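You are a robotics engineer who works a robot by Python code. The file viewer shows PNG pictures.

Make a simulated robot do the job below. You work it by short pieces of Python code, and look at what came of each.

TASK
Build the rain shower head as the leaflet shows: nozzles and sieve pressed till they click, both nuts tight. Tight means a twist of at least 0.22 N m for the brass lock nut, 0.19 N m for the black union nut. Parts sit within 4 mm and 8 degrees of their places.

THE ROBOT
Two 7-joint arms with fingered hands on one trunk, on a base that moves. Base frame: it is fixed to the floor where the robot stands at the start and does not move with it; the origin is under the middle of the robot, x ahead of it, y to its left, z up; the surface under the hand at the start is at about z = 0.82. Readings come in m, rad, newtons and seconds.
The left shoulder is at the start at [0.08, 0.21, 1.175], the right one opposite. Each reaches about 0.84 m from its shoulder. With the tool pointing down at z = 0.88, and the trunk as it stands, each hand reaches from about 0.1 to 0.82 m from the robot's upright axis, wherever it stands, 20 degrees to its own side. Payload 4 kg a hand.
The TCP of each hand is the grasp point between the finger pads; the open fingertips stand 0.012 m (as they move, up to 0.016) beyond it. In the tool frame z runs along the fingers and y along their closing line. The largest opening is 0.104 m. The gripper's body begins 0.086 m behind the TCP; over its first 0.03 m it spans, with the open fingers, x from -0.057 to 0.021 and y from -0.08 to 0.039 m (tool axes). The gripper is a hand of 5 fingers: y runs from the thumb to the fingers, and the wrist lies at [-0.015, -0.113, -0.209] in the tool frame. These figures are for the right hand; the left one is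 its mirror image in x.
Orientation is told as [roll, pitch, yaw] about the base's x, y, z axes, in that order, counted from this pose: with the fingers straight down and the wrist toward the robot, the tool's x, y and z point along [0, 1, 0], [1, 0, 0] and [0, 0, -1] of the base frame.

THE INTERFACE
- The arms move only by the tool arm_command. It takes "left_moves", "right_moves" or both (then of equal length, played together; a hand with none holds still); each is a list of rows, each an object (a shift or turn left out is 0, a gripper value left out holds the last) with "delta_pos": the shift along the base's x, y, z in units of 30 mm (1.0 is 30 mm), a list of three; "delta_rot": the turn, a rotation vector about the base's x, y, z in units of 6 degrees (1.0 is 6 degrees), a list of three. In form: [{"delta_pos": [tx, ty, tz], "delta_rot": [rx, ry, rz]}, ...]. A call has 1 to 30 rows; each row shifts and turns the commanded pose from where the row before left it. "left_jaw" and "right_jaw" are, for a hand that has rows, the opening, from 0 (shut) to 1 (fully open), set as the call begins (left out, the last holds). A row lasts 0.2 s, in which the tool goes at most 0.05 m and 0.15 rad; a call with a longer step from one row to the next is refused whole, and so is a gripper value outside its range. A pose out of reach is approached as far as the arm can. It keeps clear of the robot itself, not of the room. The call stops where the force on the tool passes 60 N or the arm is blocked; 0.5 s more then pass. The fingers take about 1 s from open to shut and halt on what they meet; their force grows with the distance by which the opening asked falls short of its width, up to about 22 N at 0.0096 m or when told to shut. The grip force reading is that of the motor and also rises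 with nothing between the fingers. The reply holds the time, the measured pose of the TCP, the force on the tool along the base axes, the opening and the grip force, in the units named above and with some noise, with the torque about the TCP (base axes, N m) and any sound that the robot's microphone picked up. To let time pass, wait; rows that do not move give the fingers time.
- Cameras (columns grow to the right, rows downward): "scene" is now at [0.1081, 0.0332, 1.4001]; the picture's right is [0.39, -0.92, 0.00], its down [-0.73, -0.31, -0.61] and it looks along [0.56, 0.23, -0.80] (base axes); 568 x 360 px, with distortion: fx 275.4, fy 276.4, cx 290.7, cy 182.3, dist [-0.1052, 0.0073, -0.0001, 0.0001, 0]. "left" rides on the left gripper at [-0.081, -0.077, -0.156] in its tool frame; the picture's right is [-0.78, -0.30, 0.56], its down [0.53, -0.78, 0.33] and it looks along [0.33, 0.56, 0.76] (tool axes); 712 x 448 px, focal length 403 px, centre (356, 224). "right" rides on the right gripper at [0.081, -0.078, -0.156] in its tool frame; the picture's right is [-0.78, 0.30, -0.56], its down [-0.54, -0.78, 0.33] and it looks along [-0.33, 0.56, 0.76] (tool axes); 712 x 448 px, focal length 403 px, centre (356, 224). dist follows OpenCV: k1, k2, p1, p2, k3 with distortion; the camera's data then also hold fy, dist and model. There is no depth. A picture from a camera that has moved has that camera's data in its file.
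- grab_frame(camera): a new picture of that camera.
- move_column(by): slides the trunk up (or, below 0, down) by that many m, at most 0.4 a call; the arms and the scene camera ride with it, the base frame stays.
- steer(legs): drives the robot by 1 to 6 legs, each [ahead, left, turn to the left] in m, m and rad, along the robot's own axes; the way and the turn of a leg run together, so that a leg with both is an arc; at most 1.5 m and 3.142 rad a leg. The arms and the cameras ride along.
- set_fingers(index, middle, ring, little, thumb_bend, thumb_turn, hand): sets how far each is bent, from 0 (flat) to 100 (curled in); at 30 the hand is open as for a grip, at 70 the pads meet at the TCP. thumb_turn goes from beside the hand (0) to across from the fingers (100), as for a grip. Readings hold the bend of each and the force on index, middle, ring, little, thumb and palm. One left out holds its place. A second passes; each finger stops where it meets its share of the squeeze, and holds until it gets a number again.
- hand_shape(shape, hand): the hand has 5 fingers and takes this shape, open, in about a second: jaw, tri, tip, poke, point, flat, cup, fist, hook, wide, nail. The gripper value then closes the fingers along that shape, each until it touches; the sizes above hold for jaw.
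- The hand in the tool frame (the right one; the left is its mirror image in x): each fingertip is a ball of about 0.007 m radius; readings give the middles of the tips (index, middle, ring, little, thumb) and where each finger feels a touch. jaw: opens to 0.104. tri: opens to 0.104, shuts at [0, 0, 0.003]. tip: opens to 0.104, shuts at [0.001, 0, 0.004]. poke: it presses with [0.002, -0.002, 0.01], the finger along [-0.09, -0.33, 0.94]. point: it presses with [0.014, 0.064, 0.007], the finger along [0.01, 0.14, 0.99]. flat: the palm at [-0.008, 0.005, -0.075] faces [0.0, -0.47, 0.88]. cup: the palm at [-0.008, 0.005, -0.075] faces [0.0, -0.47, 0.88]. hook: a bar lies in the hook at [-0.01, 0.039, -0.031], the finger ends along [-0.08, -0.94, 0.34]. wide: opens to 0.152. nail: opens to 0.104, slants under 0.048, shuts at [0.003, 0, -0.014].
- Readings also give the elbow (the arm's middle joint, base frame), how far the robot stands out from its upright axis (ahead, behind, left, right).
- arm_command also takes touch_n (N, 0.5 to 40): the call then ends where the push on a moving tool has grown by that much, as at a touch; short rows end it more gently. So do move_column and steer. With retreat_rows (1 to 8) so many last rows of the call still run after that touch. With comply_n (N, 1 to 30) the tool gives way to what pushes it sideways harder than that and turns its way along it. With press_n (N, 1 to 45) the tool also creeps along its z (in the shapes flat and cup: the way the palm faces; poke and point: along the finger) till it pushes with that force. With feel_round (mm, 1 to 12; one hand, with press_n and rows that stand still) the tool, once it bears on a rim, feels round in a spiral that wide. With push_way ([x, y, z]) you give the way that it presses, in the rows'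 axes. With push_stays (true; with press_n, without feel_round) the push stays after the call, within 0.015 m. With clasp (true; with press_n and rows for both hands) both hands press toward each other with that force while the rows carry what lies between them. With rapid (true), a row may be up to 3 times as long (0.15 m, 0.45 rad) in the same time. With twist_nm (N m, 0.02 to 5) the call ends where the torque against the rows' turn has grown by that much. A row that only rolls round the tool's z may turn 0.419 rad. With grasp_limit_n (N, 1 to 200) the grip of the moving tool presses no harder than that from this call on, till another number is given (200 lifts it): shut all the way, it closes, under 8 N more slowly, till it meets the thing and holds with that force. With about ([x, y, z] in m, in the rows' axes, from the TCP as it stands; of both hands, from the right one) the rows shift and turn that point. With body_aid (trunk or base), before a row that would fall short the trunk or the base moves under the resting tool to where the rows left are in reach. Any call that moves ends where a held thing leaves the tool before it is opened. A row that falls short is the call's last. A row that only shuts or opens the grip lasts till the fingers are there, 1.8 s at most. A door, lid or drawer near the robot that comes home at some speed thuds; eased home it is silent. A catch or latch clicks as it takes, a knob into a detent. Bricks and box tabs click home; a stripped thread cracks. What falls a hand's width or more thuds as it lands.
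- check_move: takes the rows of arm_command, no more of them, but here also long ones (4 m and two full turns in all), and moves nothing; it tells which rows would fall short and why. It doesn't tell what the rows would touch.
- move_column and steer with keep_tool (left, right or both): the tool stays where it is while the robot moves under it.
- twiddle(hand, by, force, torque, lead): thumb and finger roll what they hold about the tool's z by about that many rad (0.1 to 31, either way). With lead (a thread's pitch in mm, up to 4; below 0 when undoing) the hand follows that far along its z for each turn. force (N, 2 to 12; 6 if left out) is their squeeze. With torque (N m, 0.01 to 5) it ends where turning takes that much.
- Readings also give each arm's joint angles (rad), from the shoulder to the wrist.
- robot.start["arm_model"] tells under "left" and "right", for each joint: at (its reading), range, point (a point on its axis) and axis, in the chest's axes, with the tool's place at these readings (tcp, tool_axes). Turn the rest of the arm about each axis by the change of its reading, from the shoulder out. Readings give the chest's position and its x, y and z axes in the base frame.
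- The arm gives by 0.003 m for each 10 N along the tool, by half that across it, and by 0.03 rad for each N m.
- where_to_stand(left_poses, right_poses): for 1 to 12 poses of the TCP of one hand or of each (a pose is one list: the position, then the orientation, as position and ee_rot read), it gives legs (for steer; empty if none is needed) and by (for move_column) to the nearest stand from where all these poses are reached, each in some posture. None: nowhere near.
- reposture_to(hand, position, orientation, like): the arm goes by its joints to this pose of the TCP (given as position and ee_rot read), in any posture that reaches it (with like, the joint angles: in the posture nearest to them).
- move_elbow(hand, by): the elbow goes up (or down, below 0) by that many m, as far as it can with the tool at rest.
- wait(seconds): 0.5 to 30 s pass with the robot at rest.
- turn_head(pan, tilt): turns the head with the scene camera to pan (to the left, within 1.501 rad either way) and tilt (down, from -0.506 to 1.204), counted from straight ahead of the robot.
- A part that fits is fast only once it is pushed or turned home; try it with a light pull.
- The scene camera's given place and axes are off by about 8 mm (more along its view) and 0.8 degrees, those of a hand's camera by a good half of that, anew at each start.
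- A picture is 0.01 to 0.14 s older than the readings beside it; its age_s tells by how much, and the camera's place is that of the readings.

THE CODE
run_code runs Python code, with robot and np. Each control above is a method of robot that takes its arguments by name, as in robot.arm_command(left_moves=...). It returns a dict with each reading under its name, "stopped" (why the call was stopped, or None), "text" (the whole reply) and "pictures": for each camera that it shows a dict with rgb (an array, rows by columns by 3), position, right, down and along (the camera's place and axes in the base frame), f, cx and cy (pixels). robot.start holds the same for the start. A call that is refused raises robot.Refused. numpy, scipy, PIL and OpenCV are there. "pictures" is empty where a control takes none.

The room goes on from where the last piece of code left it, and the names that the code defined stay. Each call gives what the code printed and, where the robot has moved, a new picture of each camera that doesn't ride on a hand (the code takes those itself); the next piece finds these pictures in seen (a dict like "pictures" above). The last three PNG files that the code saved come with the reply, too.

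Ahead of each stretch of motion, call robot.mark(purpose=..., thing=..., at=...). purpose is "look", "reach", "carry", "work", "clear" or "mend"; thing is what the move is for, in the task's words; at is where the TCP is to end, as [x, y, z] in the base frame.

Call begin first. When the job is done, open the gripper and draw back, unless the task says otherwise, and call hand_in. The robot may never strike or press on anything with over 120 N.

Request:
begin()

```text
The code runs in /workdir/runs/start0.
clock: 0.0
left_position: [0.348, 0.3339, 1.0604]
left_ee_rot: [-0.001, 0.002, 0.0]
left_wrist_force: [0.0, 0.3, -0.4]
left_torque: [0.04, -0.01, -0.01]
left_grip_width: 0.1039
left_gripper_force: 0.1
left_shape: jaw
left_bend: [30.0, 30.0, 30.0, 30.0, 30.0, 97.0]
left_finger forces: [0.0, 0.1, 0.1, 0.0, 0.0, 0.1]
left_fingertips: [[-0.0059, 0.0576, 0.0026], [0.0108, 0.0589, 0.0046], [0.0286, 0.0594, -0.0001], [0.0427, 0.0557, -0.0188], [0.0, -0.0597, 0.0025]]
left_joint angles: [-1.656, -1.161, 2.384, 2.238, 1.335, -1.883, 0.417]
left_elbow: [0.0898, 0.4782, 1.0403]
right_position: [0.5915, 0.0169, 1.0891]
right_ee_rot: [-0.001, 0.001, 0.001]
right_wrist_force: [0.0, 0.1, 0.5]
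right_torque: [0.0, -0.02, 0.01]
right_grip_width: 0.1037
right_gripper_force: 0.0
right_shape: jaw
right_bend: [30.0, 30.0, 30.0, 30.0, 30.0, 97.0]
right_finger forces: [0.0, 0.0, 0.0, 0.0, 0.1, 0.1]
right_fingertips: [[0.0059, 0.0573, 0.0026], [-0.0118, 0.059, 0.0037], [-0.0286, 0.0592, -0.0007], [-0.0436, 0.0566, -0.0187], [-0.0003, -0.059, 0.0027]]
right_joint angles: [-0.129, 1.333, -0.621, 1.241, 0.326, -1.857, 0.689]
right_elbow: [0.3671, -0.1834, 1.0881]
trunk travel left (down, up): [-0.55, 0.29]
robot x, y, heading: [-0.0004, -0.0021, -0.0]
stands out: [0.668, 0.27, 0.552, 0.281]
chest position: [0.0032, 0.0014, 1.1743]
chest axes: [[1.0, 0.0, -0.0024], [0.0, 1.0, -0.0013], [0.0024, 0.0013, 1.0]]
head pan, tilt: [0.398, 0.916]
at 0 s; pictures: scene
```

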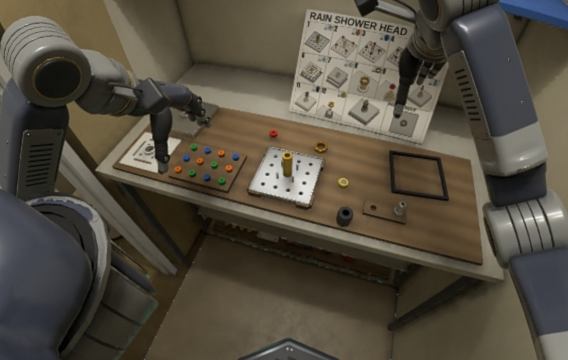

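```python
from PIL import Image
import cv2, os
print(os.getcwd())
print(robot.start.keys())
def save(p,name,scale=1,crop=None):
    a=p['rgb'] if isinstance(p,dict) else p
    if crop: a=a[crop[1]:crop[3],crop[0]:crop[2]]
    im=Image.fromarray(a)
    if scale!=1: im=im.resize((int(im.width*scale),int(im.height*scale)),Image.BICUBIC)
    im.save(name)
P={}
for c in ['scene','left','right']:
    r=robot.grab_frame(camera=c)
    P[c]=r['pictures'][c]
    print(c,{k:v for k,v in P[c].items() if k!='rgb'})
save(P['scene'],'s.png',3)
save(P['left'],'l.png',2)
save(P['right'],'r.png',2)
print(robot.start['arm_model'])
```

```text
/workdir/runs/start0
dict_keys(['stopped', 'text', 'clock', 'left_position', 'left_ee_rot', 'left_wrist_force', 'left_torque', 'left_grip_width', 'left_gripper_force', 'left_shape', 'left_bend', 'left_finger forces', 'left_fingertips', 'left_joint angles', 'left_elbow', 'right_position', 'right_ee_rot', 'right_wrist_force', 'right_torque', 'right_grip_width', 'right_gripper_force', 'right_shape', 'right_bend', 'right_finger forces', 'right_fingertips', 'right_joint angles', 'right_elbow', 'trunk travel left (down, up)', 'robot x, y, heading', 'stands out', 'chest position', 'chest axes', 'head pan, tilt', 'pictures', 'arm_model'])
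scene {'position': array([0.1081, 0.0332, 1.4001]), 'right': array([ 3.874e-01, -9.219e-01,  3.000e-04]), 'down': array([-0.733 , -0.3082, -0.6063]), 'along': array([ 0.5591,  0.2347, -0.7952]), 'f': 275.4, 'cx': 290.7, 'cy': 182.3, 'fy': 276.4, 'dist': array([-1.052e-01,  7.300e-03, -1.000e-04,  1.000e-04,  0.000e+00]), 'model': 'radial', 'age_s': 0.049}
left {'position': array([0.2717, 0.2523, 1.216 ]), 'right': array([-0.2982, -0.777 , -0.5545]), 'down': array([-0.7774,  0.5347, -0.3312]), 'along': array([ 0.5539,  0.3322, -0.7635]), 'f': 403.3, 'cx': 356.0, 'cy': 224.0, 'age_s': 0.035}
right {'position': array([0.5142, 0.0991, 1.2444]), 'right': array([ 0.2966, -0.7746,  0.5586]), 'down': array([-0.7768, -0.536 , -0.3307]), 'along': array([ 0.5555, -0.3358, -0.7606]), 'f': 403.3, 'cx': 356.0, 'cy': 224.0, 'age_s': 0.025}
{'left': {'at': [-1.65632, -1.16029, 2.38412, 2.23734, 1.33483, -1.88408, 0.41626], 'range': [[-1.8675, 1.8675], [-1.15192, 2.16421], [-2.56563, 2.56563], [0.03491, 2.56563], [-2.86234, 2.86234], [-2.00713, 2.00713], [-3.00197, 3.00197]], 'point': [[0.077, 0.2084, 0.0706], [0.0772, 0.2085, 0.0006], [0.0843, 0.2907, -0.0352], [0.0868, 0.4781, -0.1321], [0.1255, 0.4239, -0.0601], [0.229, 0.3454, 0.0972], [0.2713, 0.3455, 0.0414]], 'axis': [[-0.0024, -0.0013, 1.0], [-0.9963, 0.0854, -0.0023], [-0.0793, -0.9141, 0.3978], [0.702, -0.3345, -0.6287], [-0.5072, 0.3848, -0.7711], [-0.3219, -0.9146, -0.2446], [-0.6042, -0.0005, 0.7968]], 'slides': [False, False, False, False, False, False, False], 'tcp': [0.3431, 0.3306, -0.1117], 'tool_axes': [[-0.0003, 1.0, 0.0003], [1.0, 0.0003, 0.003], [0.003, 0.0003, -1.0]]}, 'right': {'at': [-0.12968, 1.3343, -0.62151, 1.2411, 0.32603, -1.85738, 0.68941], 'range': [[-1.8675, 1.8675], [-1.15192, 2.16421], [-2.56563, 2.56563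], [0.03491, 2.56563], [-2.86234, 2.86234], [-2.00713, 2.00713], [-3.00197, 3.00197]], 'point': [[0.077, -0.2116, 0.07], [0.0772, -0.2115, 0.0], [0.164, -0.2002, -0.0209], [0.3643, -0.1858, -0.0854], [0.3869, -0.1257, -0.0112], [0.4722, -0.0014, 0.1262], [0.5145, -0.0013, 0.0705]], 'axis': [[0.0024, 0.0013, -1.0], [0.1293, -0.9916, -0.001], [0.9646, 0.126, -0.2319], [0.2391, -0.7893, 0.5656], [0.418, 0.6094, 0.6737], [0.5072, -0.7718, 0.3835], [0.6047, 0.0017, -0.7964]], 'slides': [False, False, False, False, False, False, False], 'tcp': [0.5864, 0.014, -0.0825], 'tool_axes': [[-0.0008, 1.0, 0.0015], [1.0, 0.0008, 0.0036], [0.0036, 0.0015, -1.0]]}}
at 0 s; pictures: s.png, l.png, r.png
```

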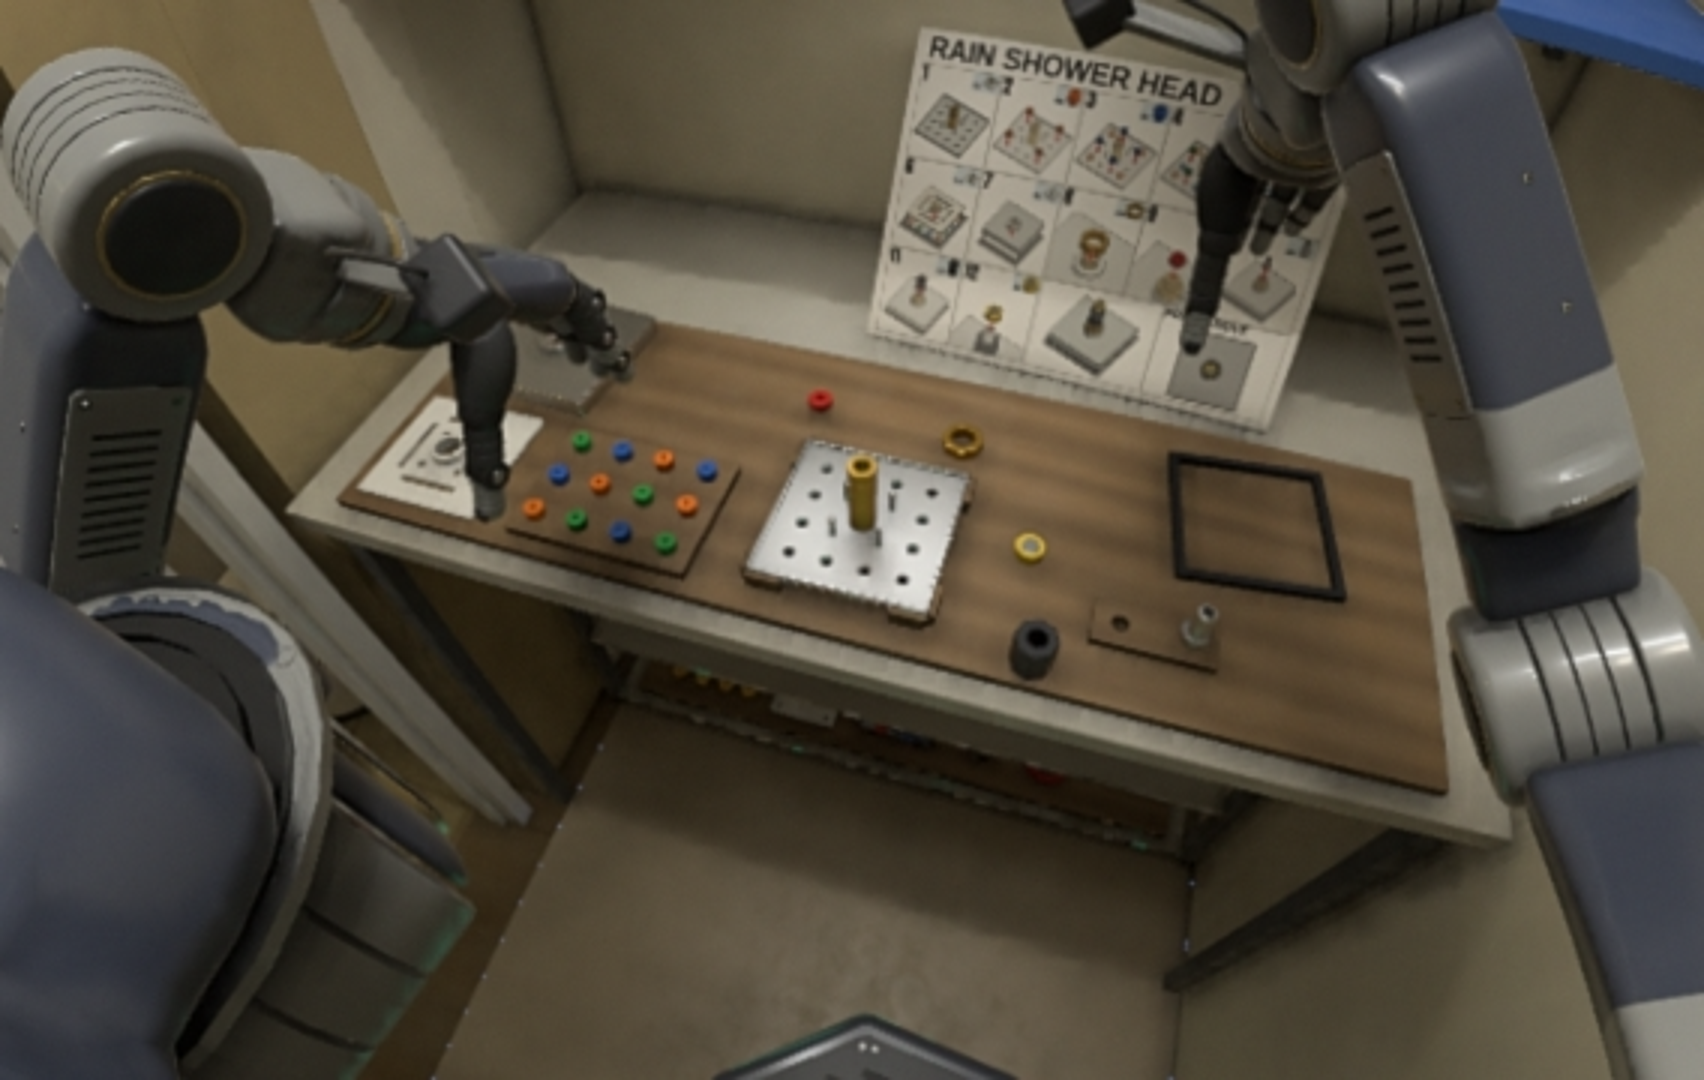

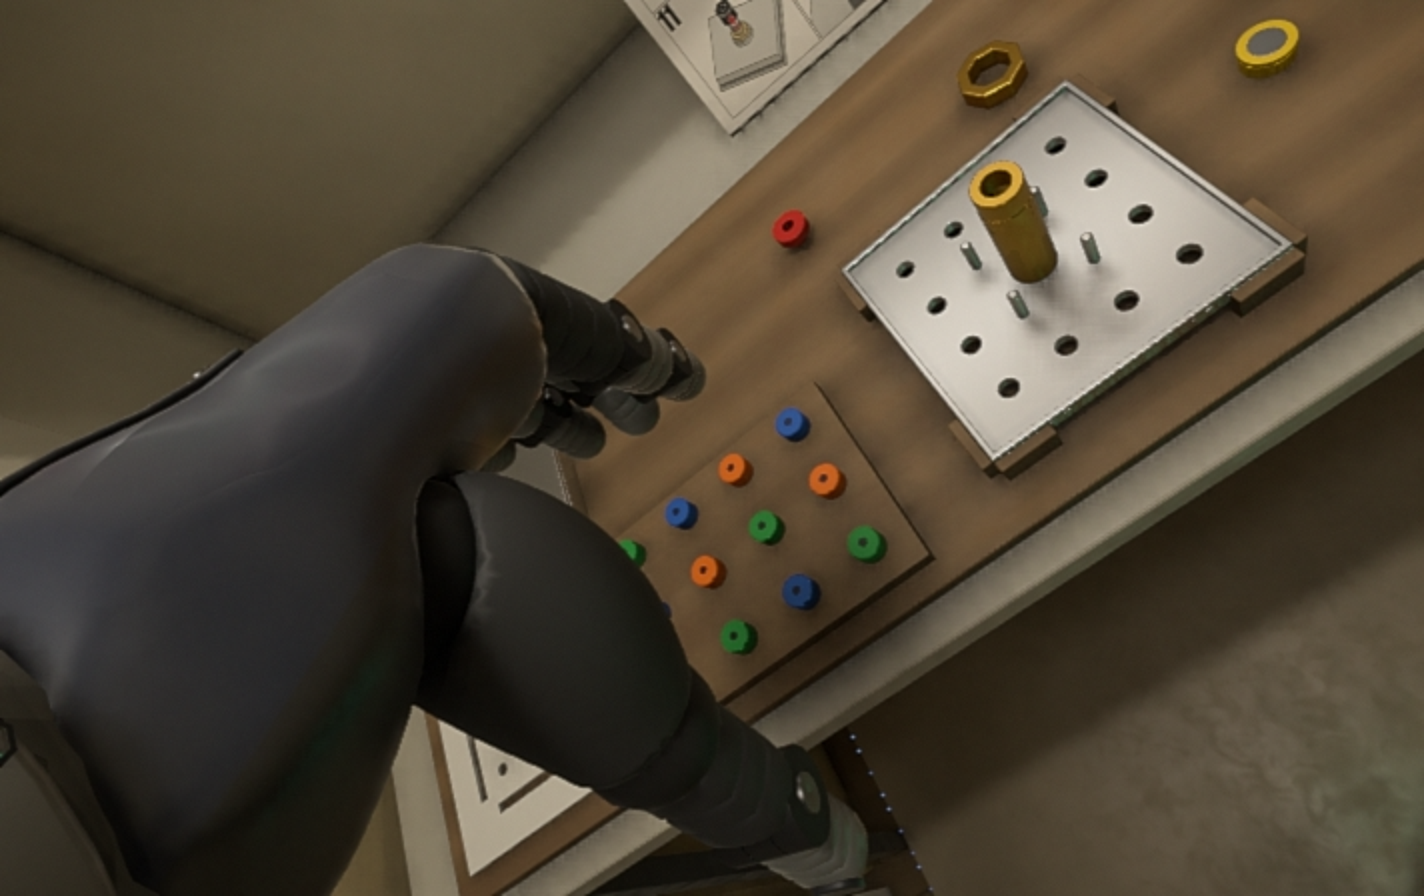

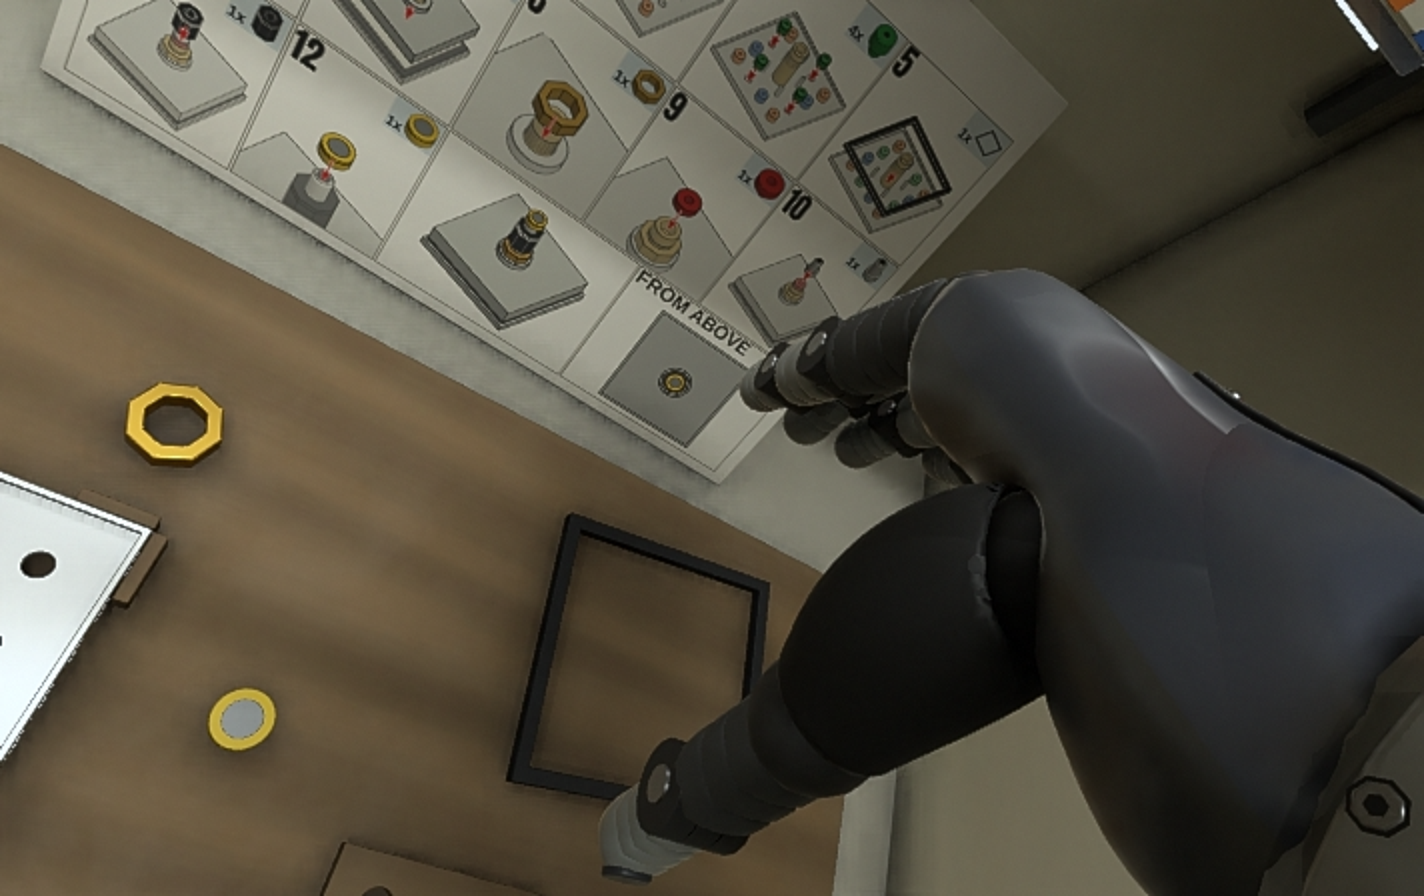

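```python
def grab(c,n=1):
    ps=[robot.grab_frame(camera=c)['pictures'][c] for i in range(n)]
    p=dict(ps[-1])
    p['rgb']=np.clip(np.mean([q['rgb'].astype(float) for q in ps],0)+.5,0,255).astype(np.uint8)
    for k in ['position','right','down','along']:
        p[k]=np.mean([q[k] for q in ps],0)
    return p
def proj(p,X):
    X=np.asarray(X,float); d=X-p['position']
    x=d@p['right']/(d@p['along']); y=d@p['down']/(d@p['along'])
    if 'dist' in p:
        k1,k2,p1,p2,k3=p['dist']; r2=x*x+y*y; s=1+k1*r2+k2*r2**2+k3*r2**3
        x,y=x*s+2*p1*x*y+p2*(r2+2*x*x), y*s+p1*(r2+2*y*y)+2*p2*x*y
    return np.stack([p['cx']+p['f']*x,p['cy']+p.get('fy',p['f'])*y],-1)
def ray(p,uv):
    uv=np.asarray(uv,float)
    x=(uv[...,0]-p['cx'])/p['f']; y=(uv[...,1]-p['cy'])/p.get('fy',p['f'])
    if 'dist' in p:
        k1,k2,p1,p2,k3=p['dist']; x0,y0=x.copy(),y.copy()
        for i in range(20):
            r2=x*x+y*y; s=1+k1*r2+k2*r2**2+k3*r2**3
            x,y=(x0-(2*p1*x*y+p2*(r2+2*x*x)))/s,(y0-(p1*(r2+2*y*y)+2*p2*x*y))/s
    d=x[...,None]*p['right']+y[...,None]*p['down']+p['along']
    return d/np.linalg.norm(d,axis=-1,keepdims=True)
def onz(p,uv,z):
    d=ray(p,uv); t=(z-p['position'][2])/d[...,2]
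    return p['position']+d*t[...,None]
def tri(obs):
    A=np.zeros((3,3));b=np.zeros(3)
    for p,uv in obs:
        d=ray(p,uv); M=np.eye(3)-np.outer(d,d); A+=M;b+=M@p['position']
    X=np.linalg.solve(A,b)
    return X,[np.round(proj(p,X)-np.array(uv),1) for p,uv in obs]
np.set_printoptions(precision=4,suppress=True,linewidth=160)
S0=grab('scene',12);L0=grab('left',6);R0=grab('right',6)
save(S0,'s.png',9,(285,0,455,150))
save(R0,'r.png',3.2,(10,0,540,250))
save(S0,'s2.png',8,(105,90,265,200))
```

```text
at 0 s; pictures: s.png, r.png, s2.png
```

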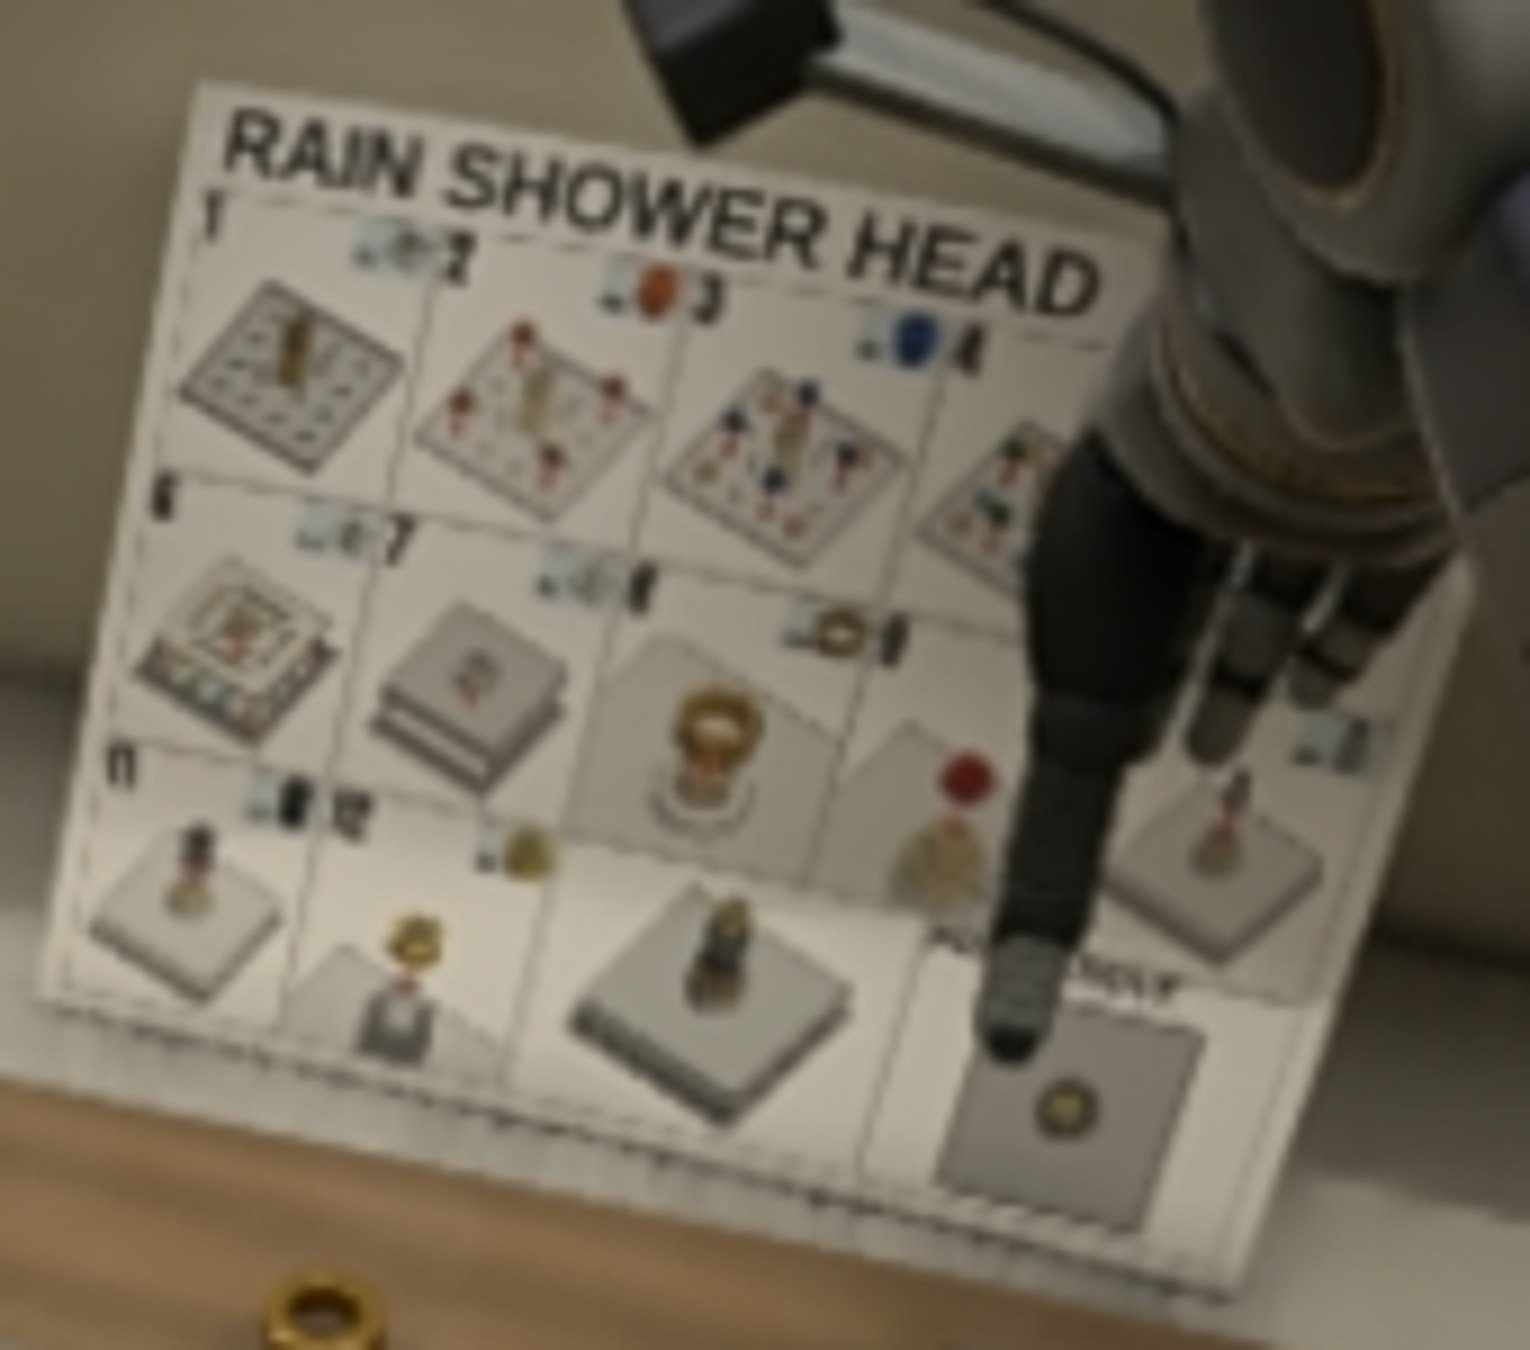

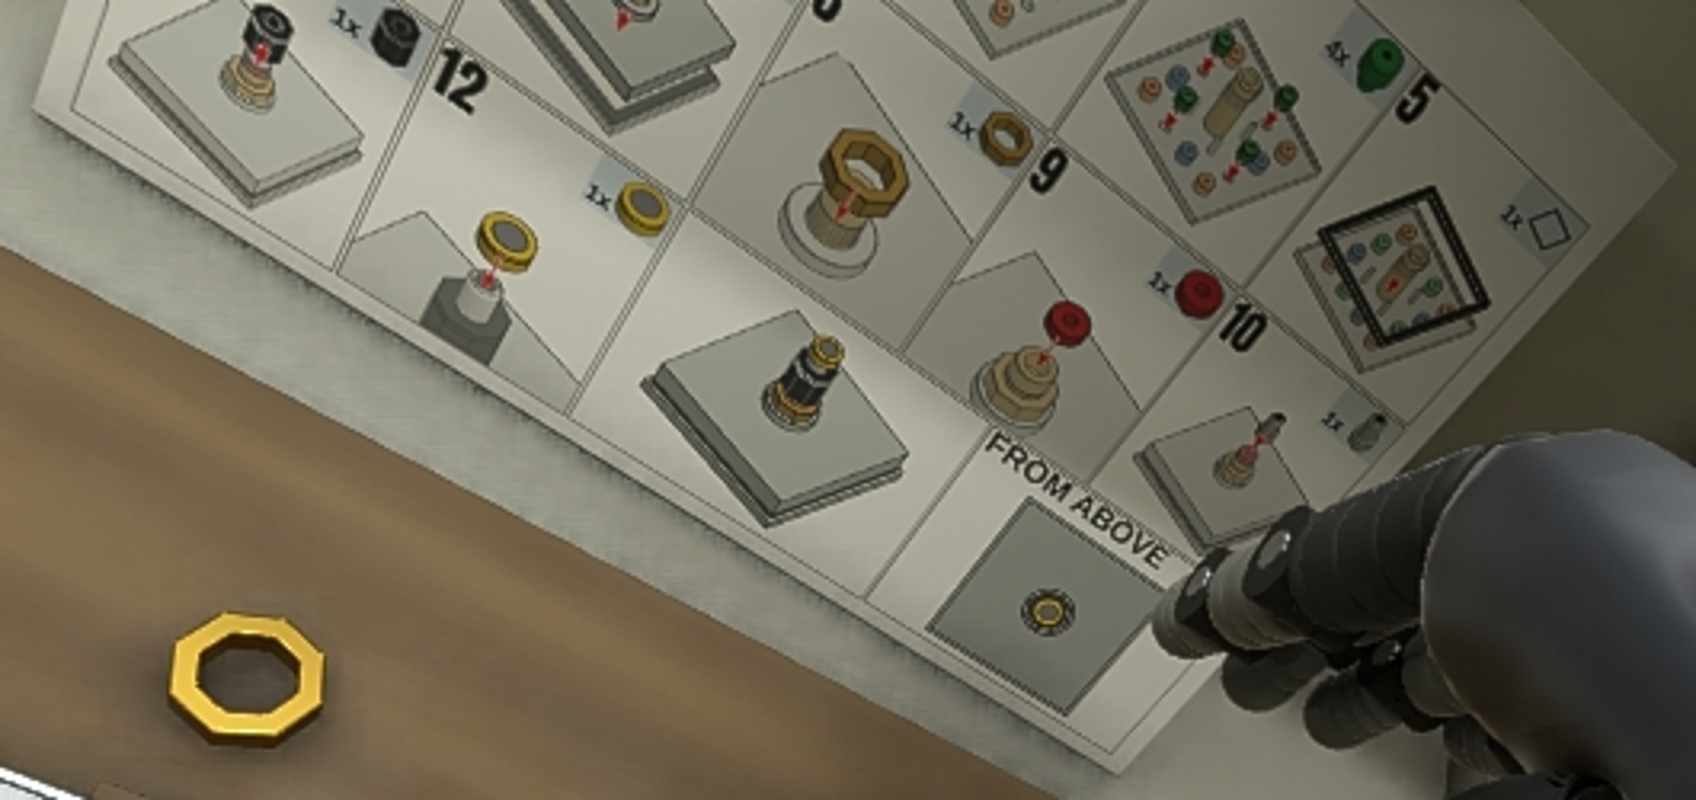

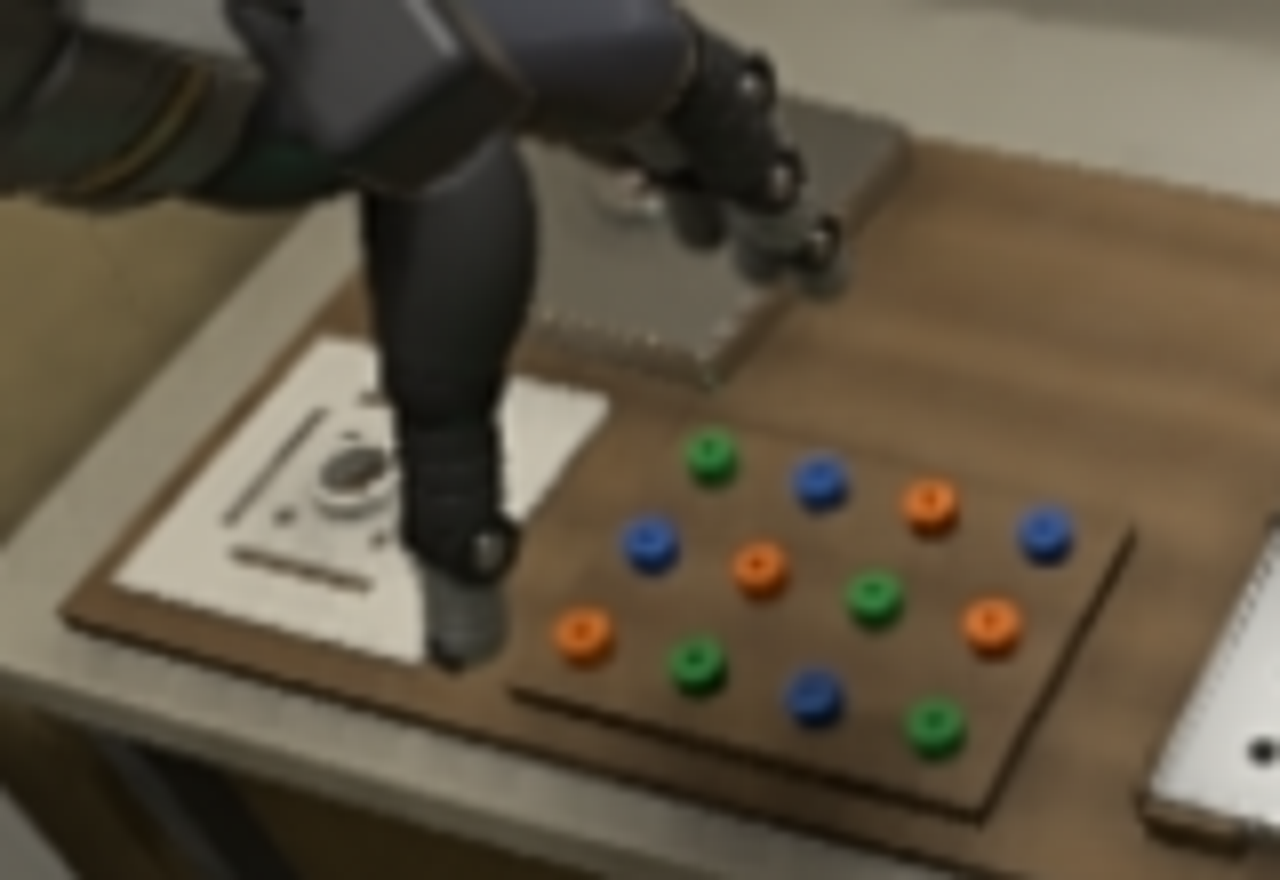

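```python
# leaflet corners: scene (px) and right
def sc(u,v): return np.array([285+(u+.5)/9-.5,(v+.5)/9-.5])
def rc(u,v): return np.array([10+(u+.5)/3.2-.5,(v+.5)/3.2-.5])
BL=tri([(S0,sc(37,998)),(R0,rc(35,108)),(L0,(365,66))]);print(BL)
BR=tri([(S0,sc(1240,1293)),(R0,rc(1119,774))]);print(BR)
TR=tri([(S0,sc(1480,565)),(R0,rc(1676,165))]);print(TR)
BL=BL[0];BR=BR[0];TR=TR[0]
ex=(BR-BL); print(np.linalg.norm(ex))
# nut etc
print('nut',tri([(S0,(321,145.8)),(L0,(496,35)),(R0,(87,211))]))
print('sieve',tri([(S0,(343,181.8)),(L0,(633.5,21.5)),(R0,(121,359.5))]))
print('red',tri([(S0,(273,132.5)),(L0,(395,113.5))]))
print('tube',tri([(S0,(287,154.5)),(L0,(498,92))]))
```

```text
(array([0.7716, 0.3155, 0.8364]), [array([1. , 0.1]), array([-2.7, -1.2]), array([-0.5,  0.8])])
(array([ 0.8045, -0.1053,  0.8217]), [array([-1.2,  0.5]), array([ 2.7, -0.1])])
(array([ 0.9063, -0.0872,  1.0696]), [array([  0.7, -12.1]), array([-18.4,  29.5])])
0.4223261750766542
nut (array([0.6482, 0.1674, 0.8477]), [array([0., 0.]), array([-2. ,  0.2]), array([1. , 2.2])])
sieve (array([0.5537, 0.0752, 0.8432]), [array([-0. , -0.3]), array([-2.8,  1.4]), array([1.7, 2.7])])
red (array([0.6269, 0.3055, 0.8666]), [array([-0.,  0.]), array([-0. , -0.1])])
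tube (array([0.5123, 0.2126, 0.9263]), [array([-0.1,  0.3]), array([-0.4, -0.7])])
at 0 s; pictures: none, as the robot has not moved
```

```python
# plane: BL, BR, and up direction from the scene's TL ray and perpendicularity
ex=(BR-BL)/np.linalg.norm(BR-BL)
d=ray(S0,sc(200,82)); t=((BL-S0['position'])@ex)/(d@ex); TL=S0['position']+d*t; print(TL)
d=ray(R0,rc(1676,165)); t=((BR-R0['position'])@ex)/(d@ex); TR2=R0['position']+d*t; print(TR2)
def rect(p,O,U,V,w,h):
    a,b=np.meshgrid(np.linspace(0,1,w),np.linspace(0,1,h))
    X=O+a[...,None]*U+b[...,None]*V
    uv=proj(p,X).astype(np.float32)
    return cv2.remap(p['rgb'],uv[...,0],uv[...,1],cv2.INTER_CUBIC)
up=TR2-BR
im=rect(R0,BL+up,BR-BL,-up,1600,1250)
save(np.clip(im*1.4,0,255).astype(np.uint8),'r.png')
im=rect(R0,BL+up*0.92+(BR-BL)*0.55,(BR-BL)*0.45,-up*0.36,1600,1000)
save(np.clip(im*1.7,0,255).astype(np.uint8),'r2.png')
im=rect(S0,BL+(TL-BL),BR-BL,-(TL-BL),1600,1250)
save(im,'s.png')
```

```text
[0.8982 0.316  1.1057]
[ 0.9709 -0.1012  1.0771]
at 0 s; pictures: r.png, r2.png, s.png
```

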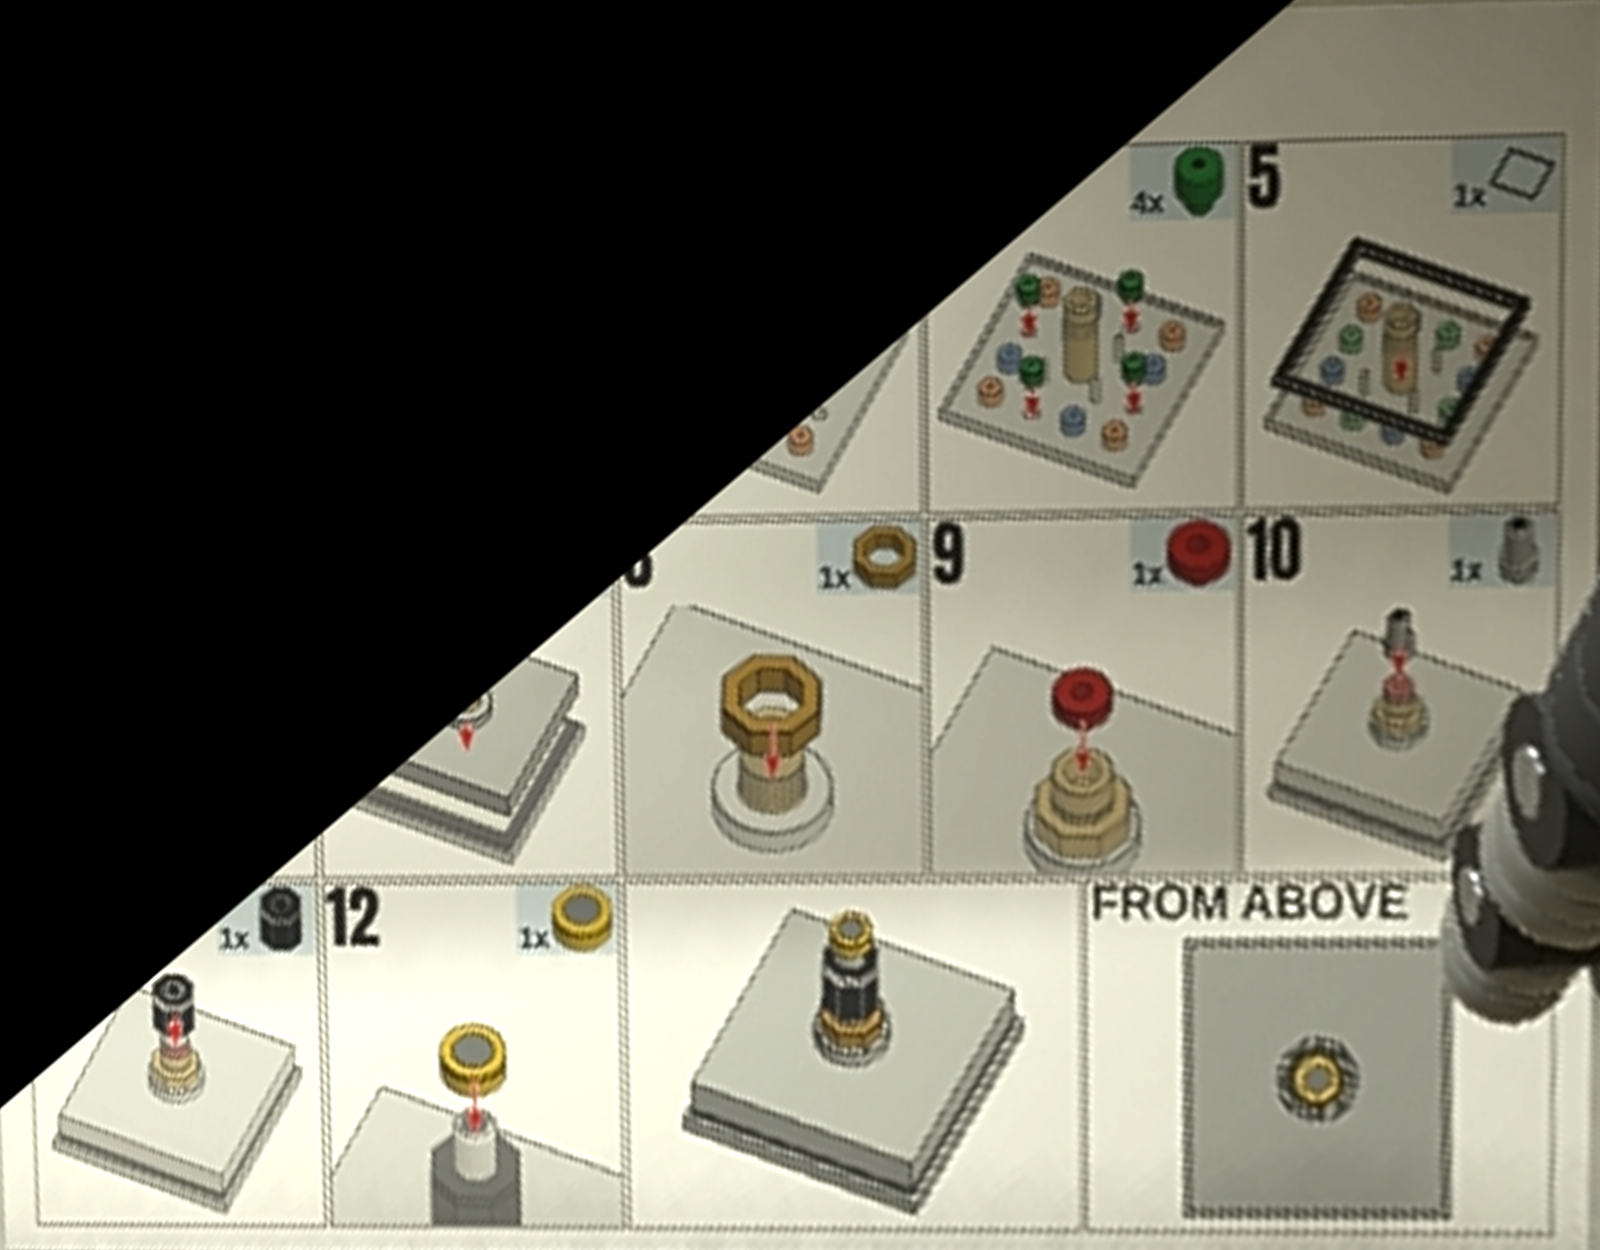

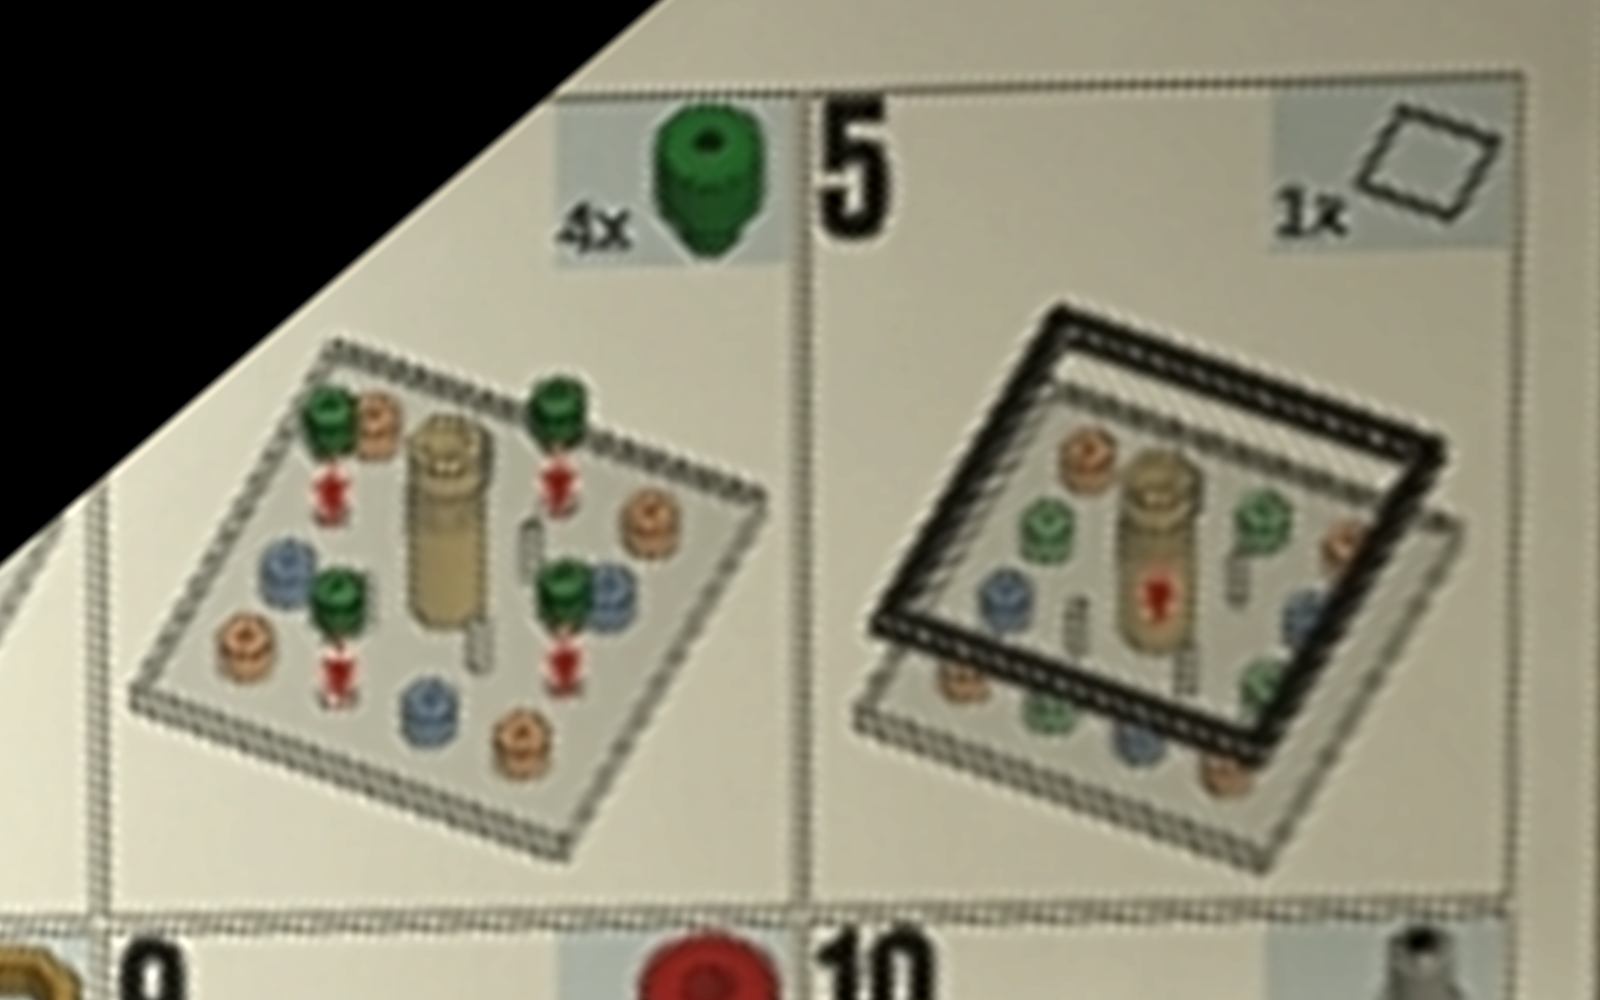

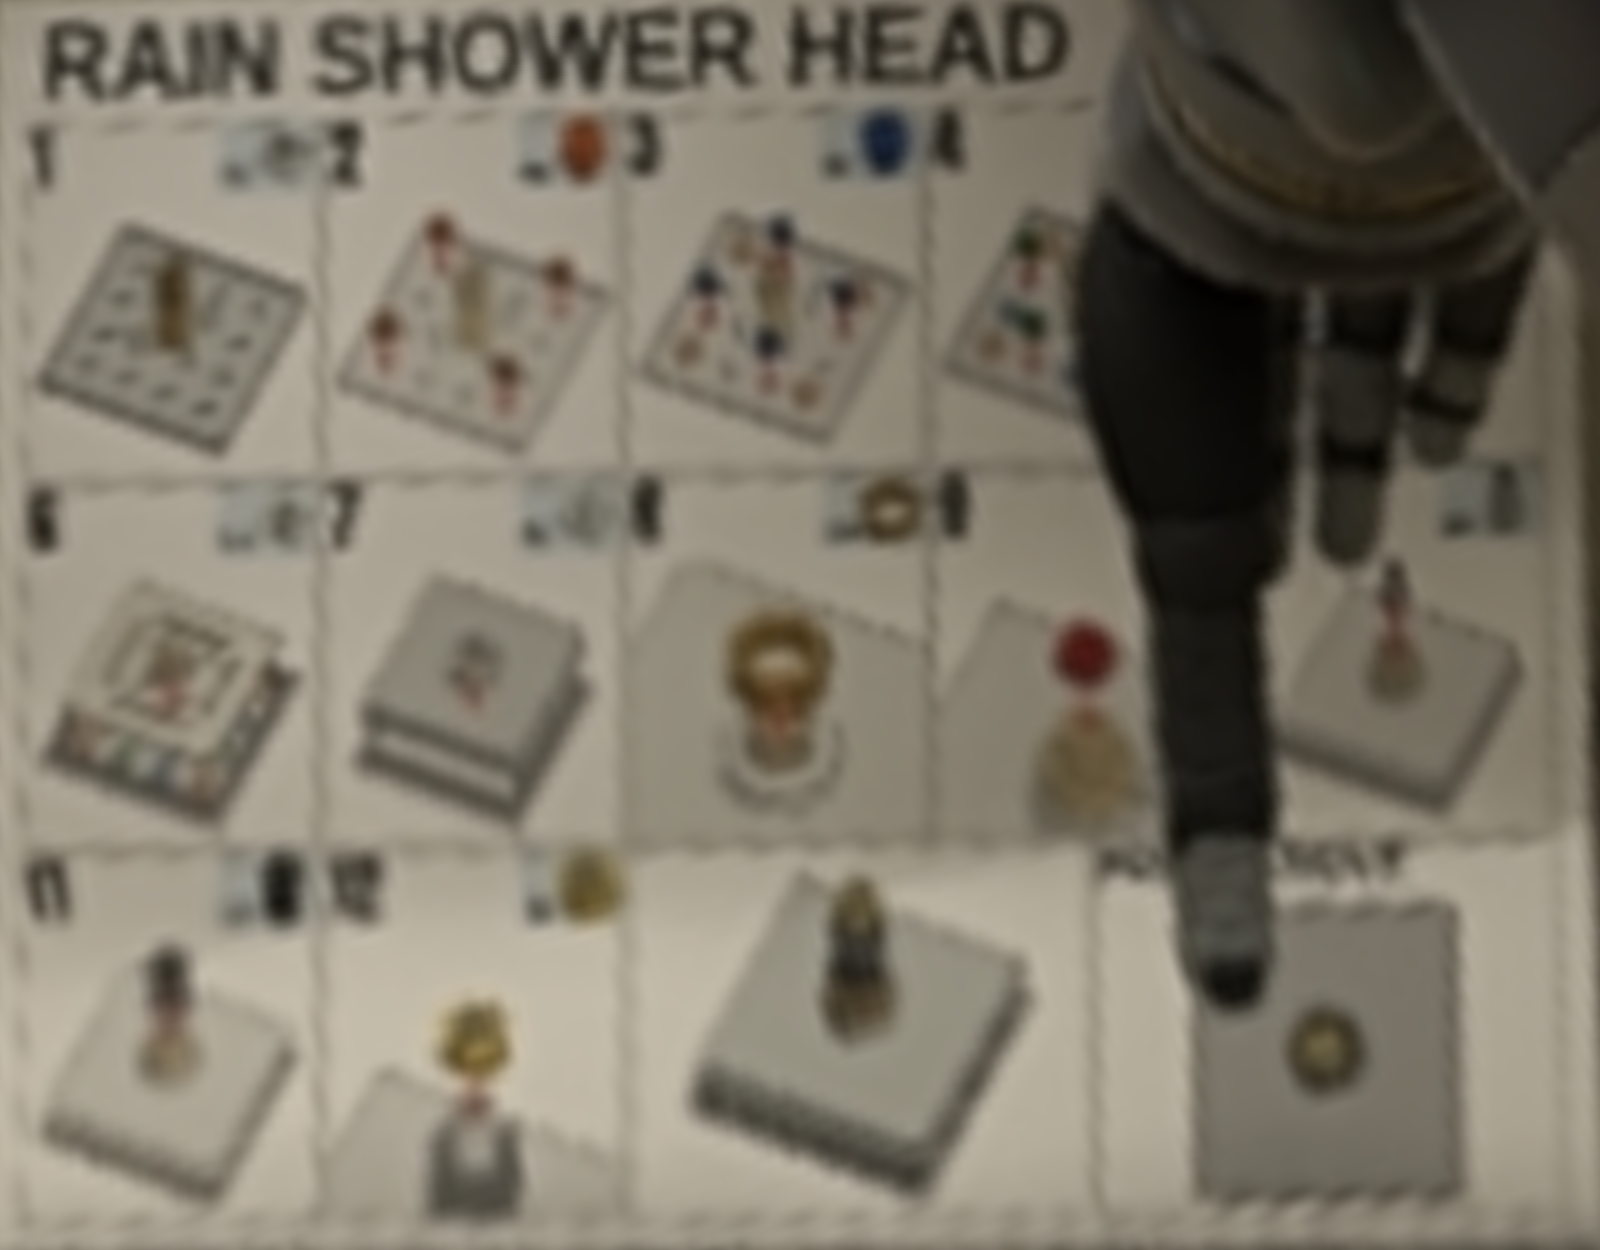

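```python
save(L0,'l.png',5,(400,10,680,250))
save(L0,'l2.png',5,(200,90,490,440))
save(S0,'s.png',7,(235,120,460,240))
```

```text
at 0 s; pictures: l.png, l2.png, s.png
```

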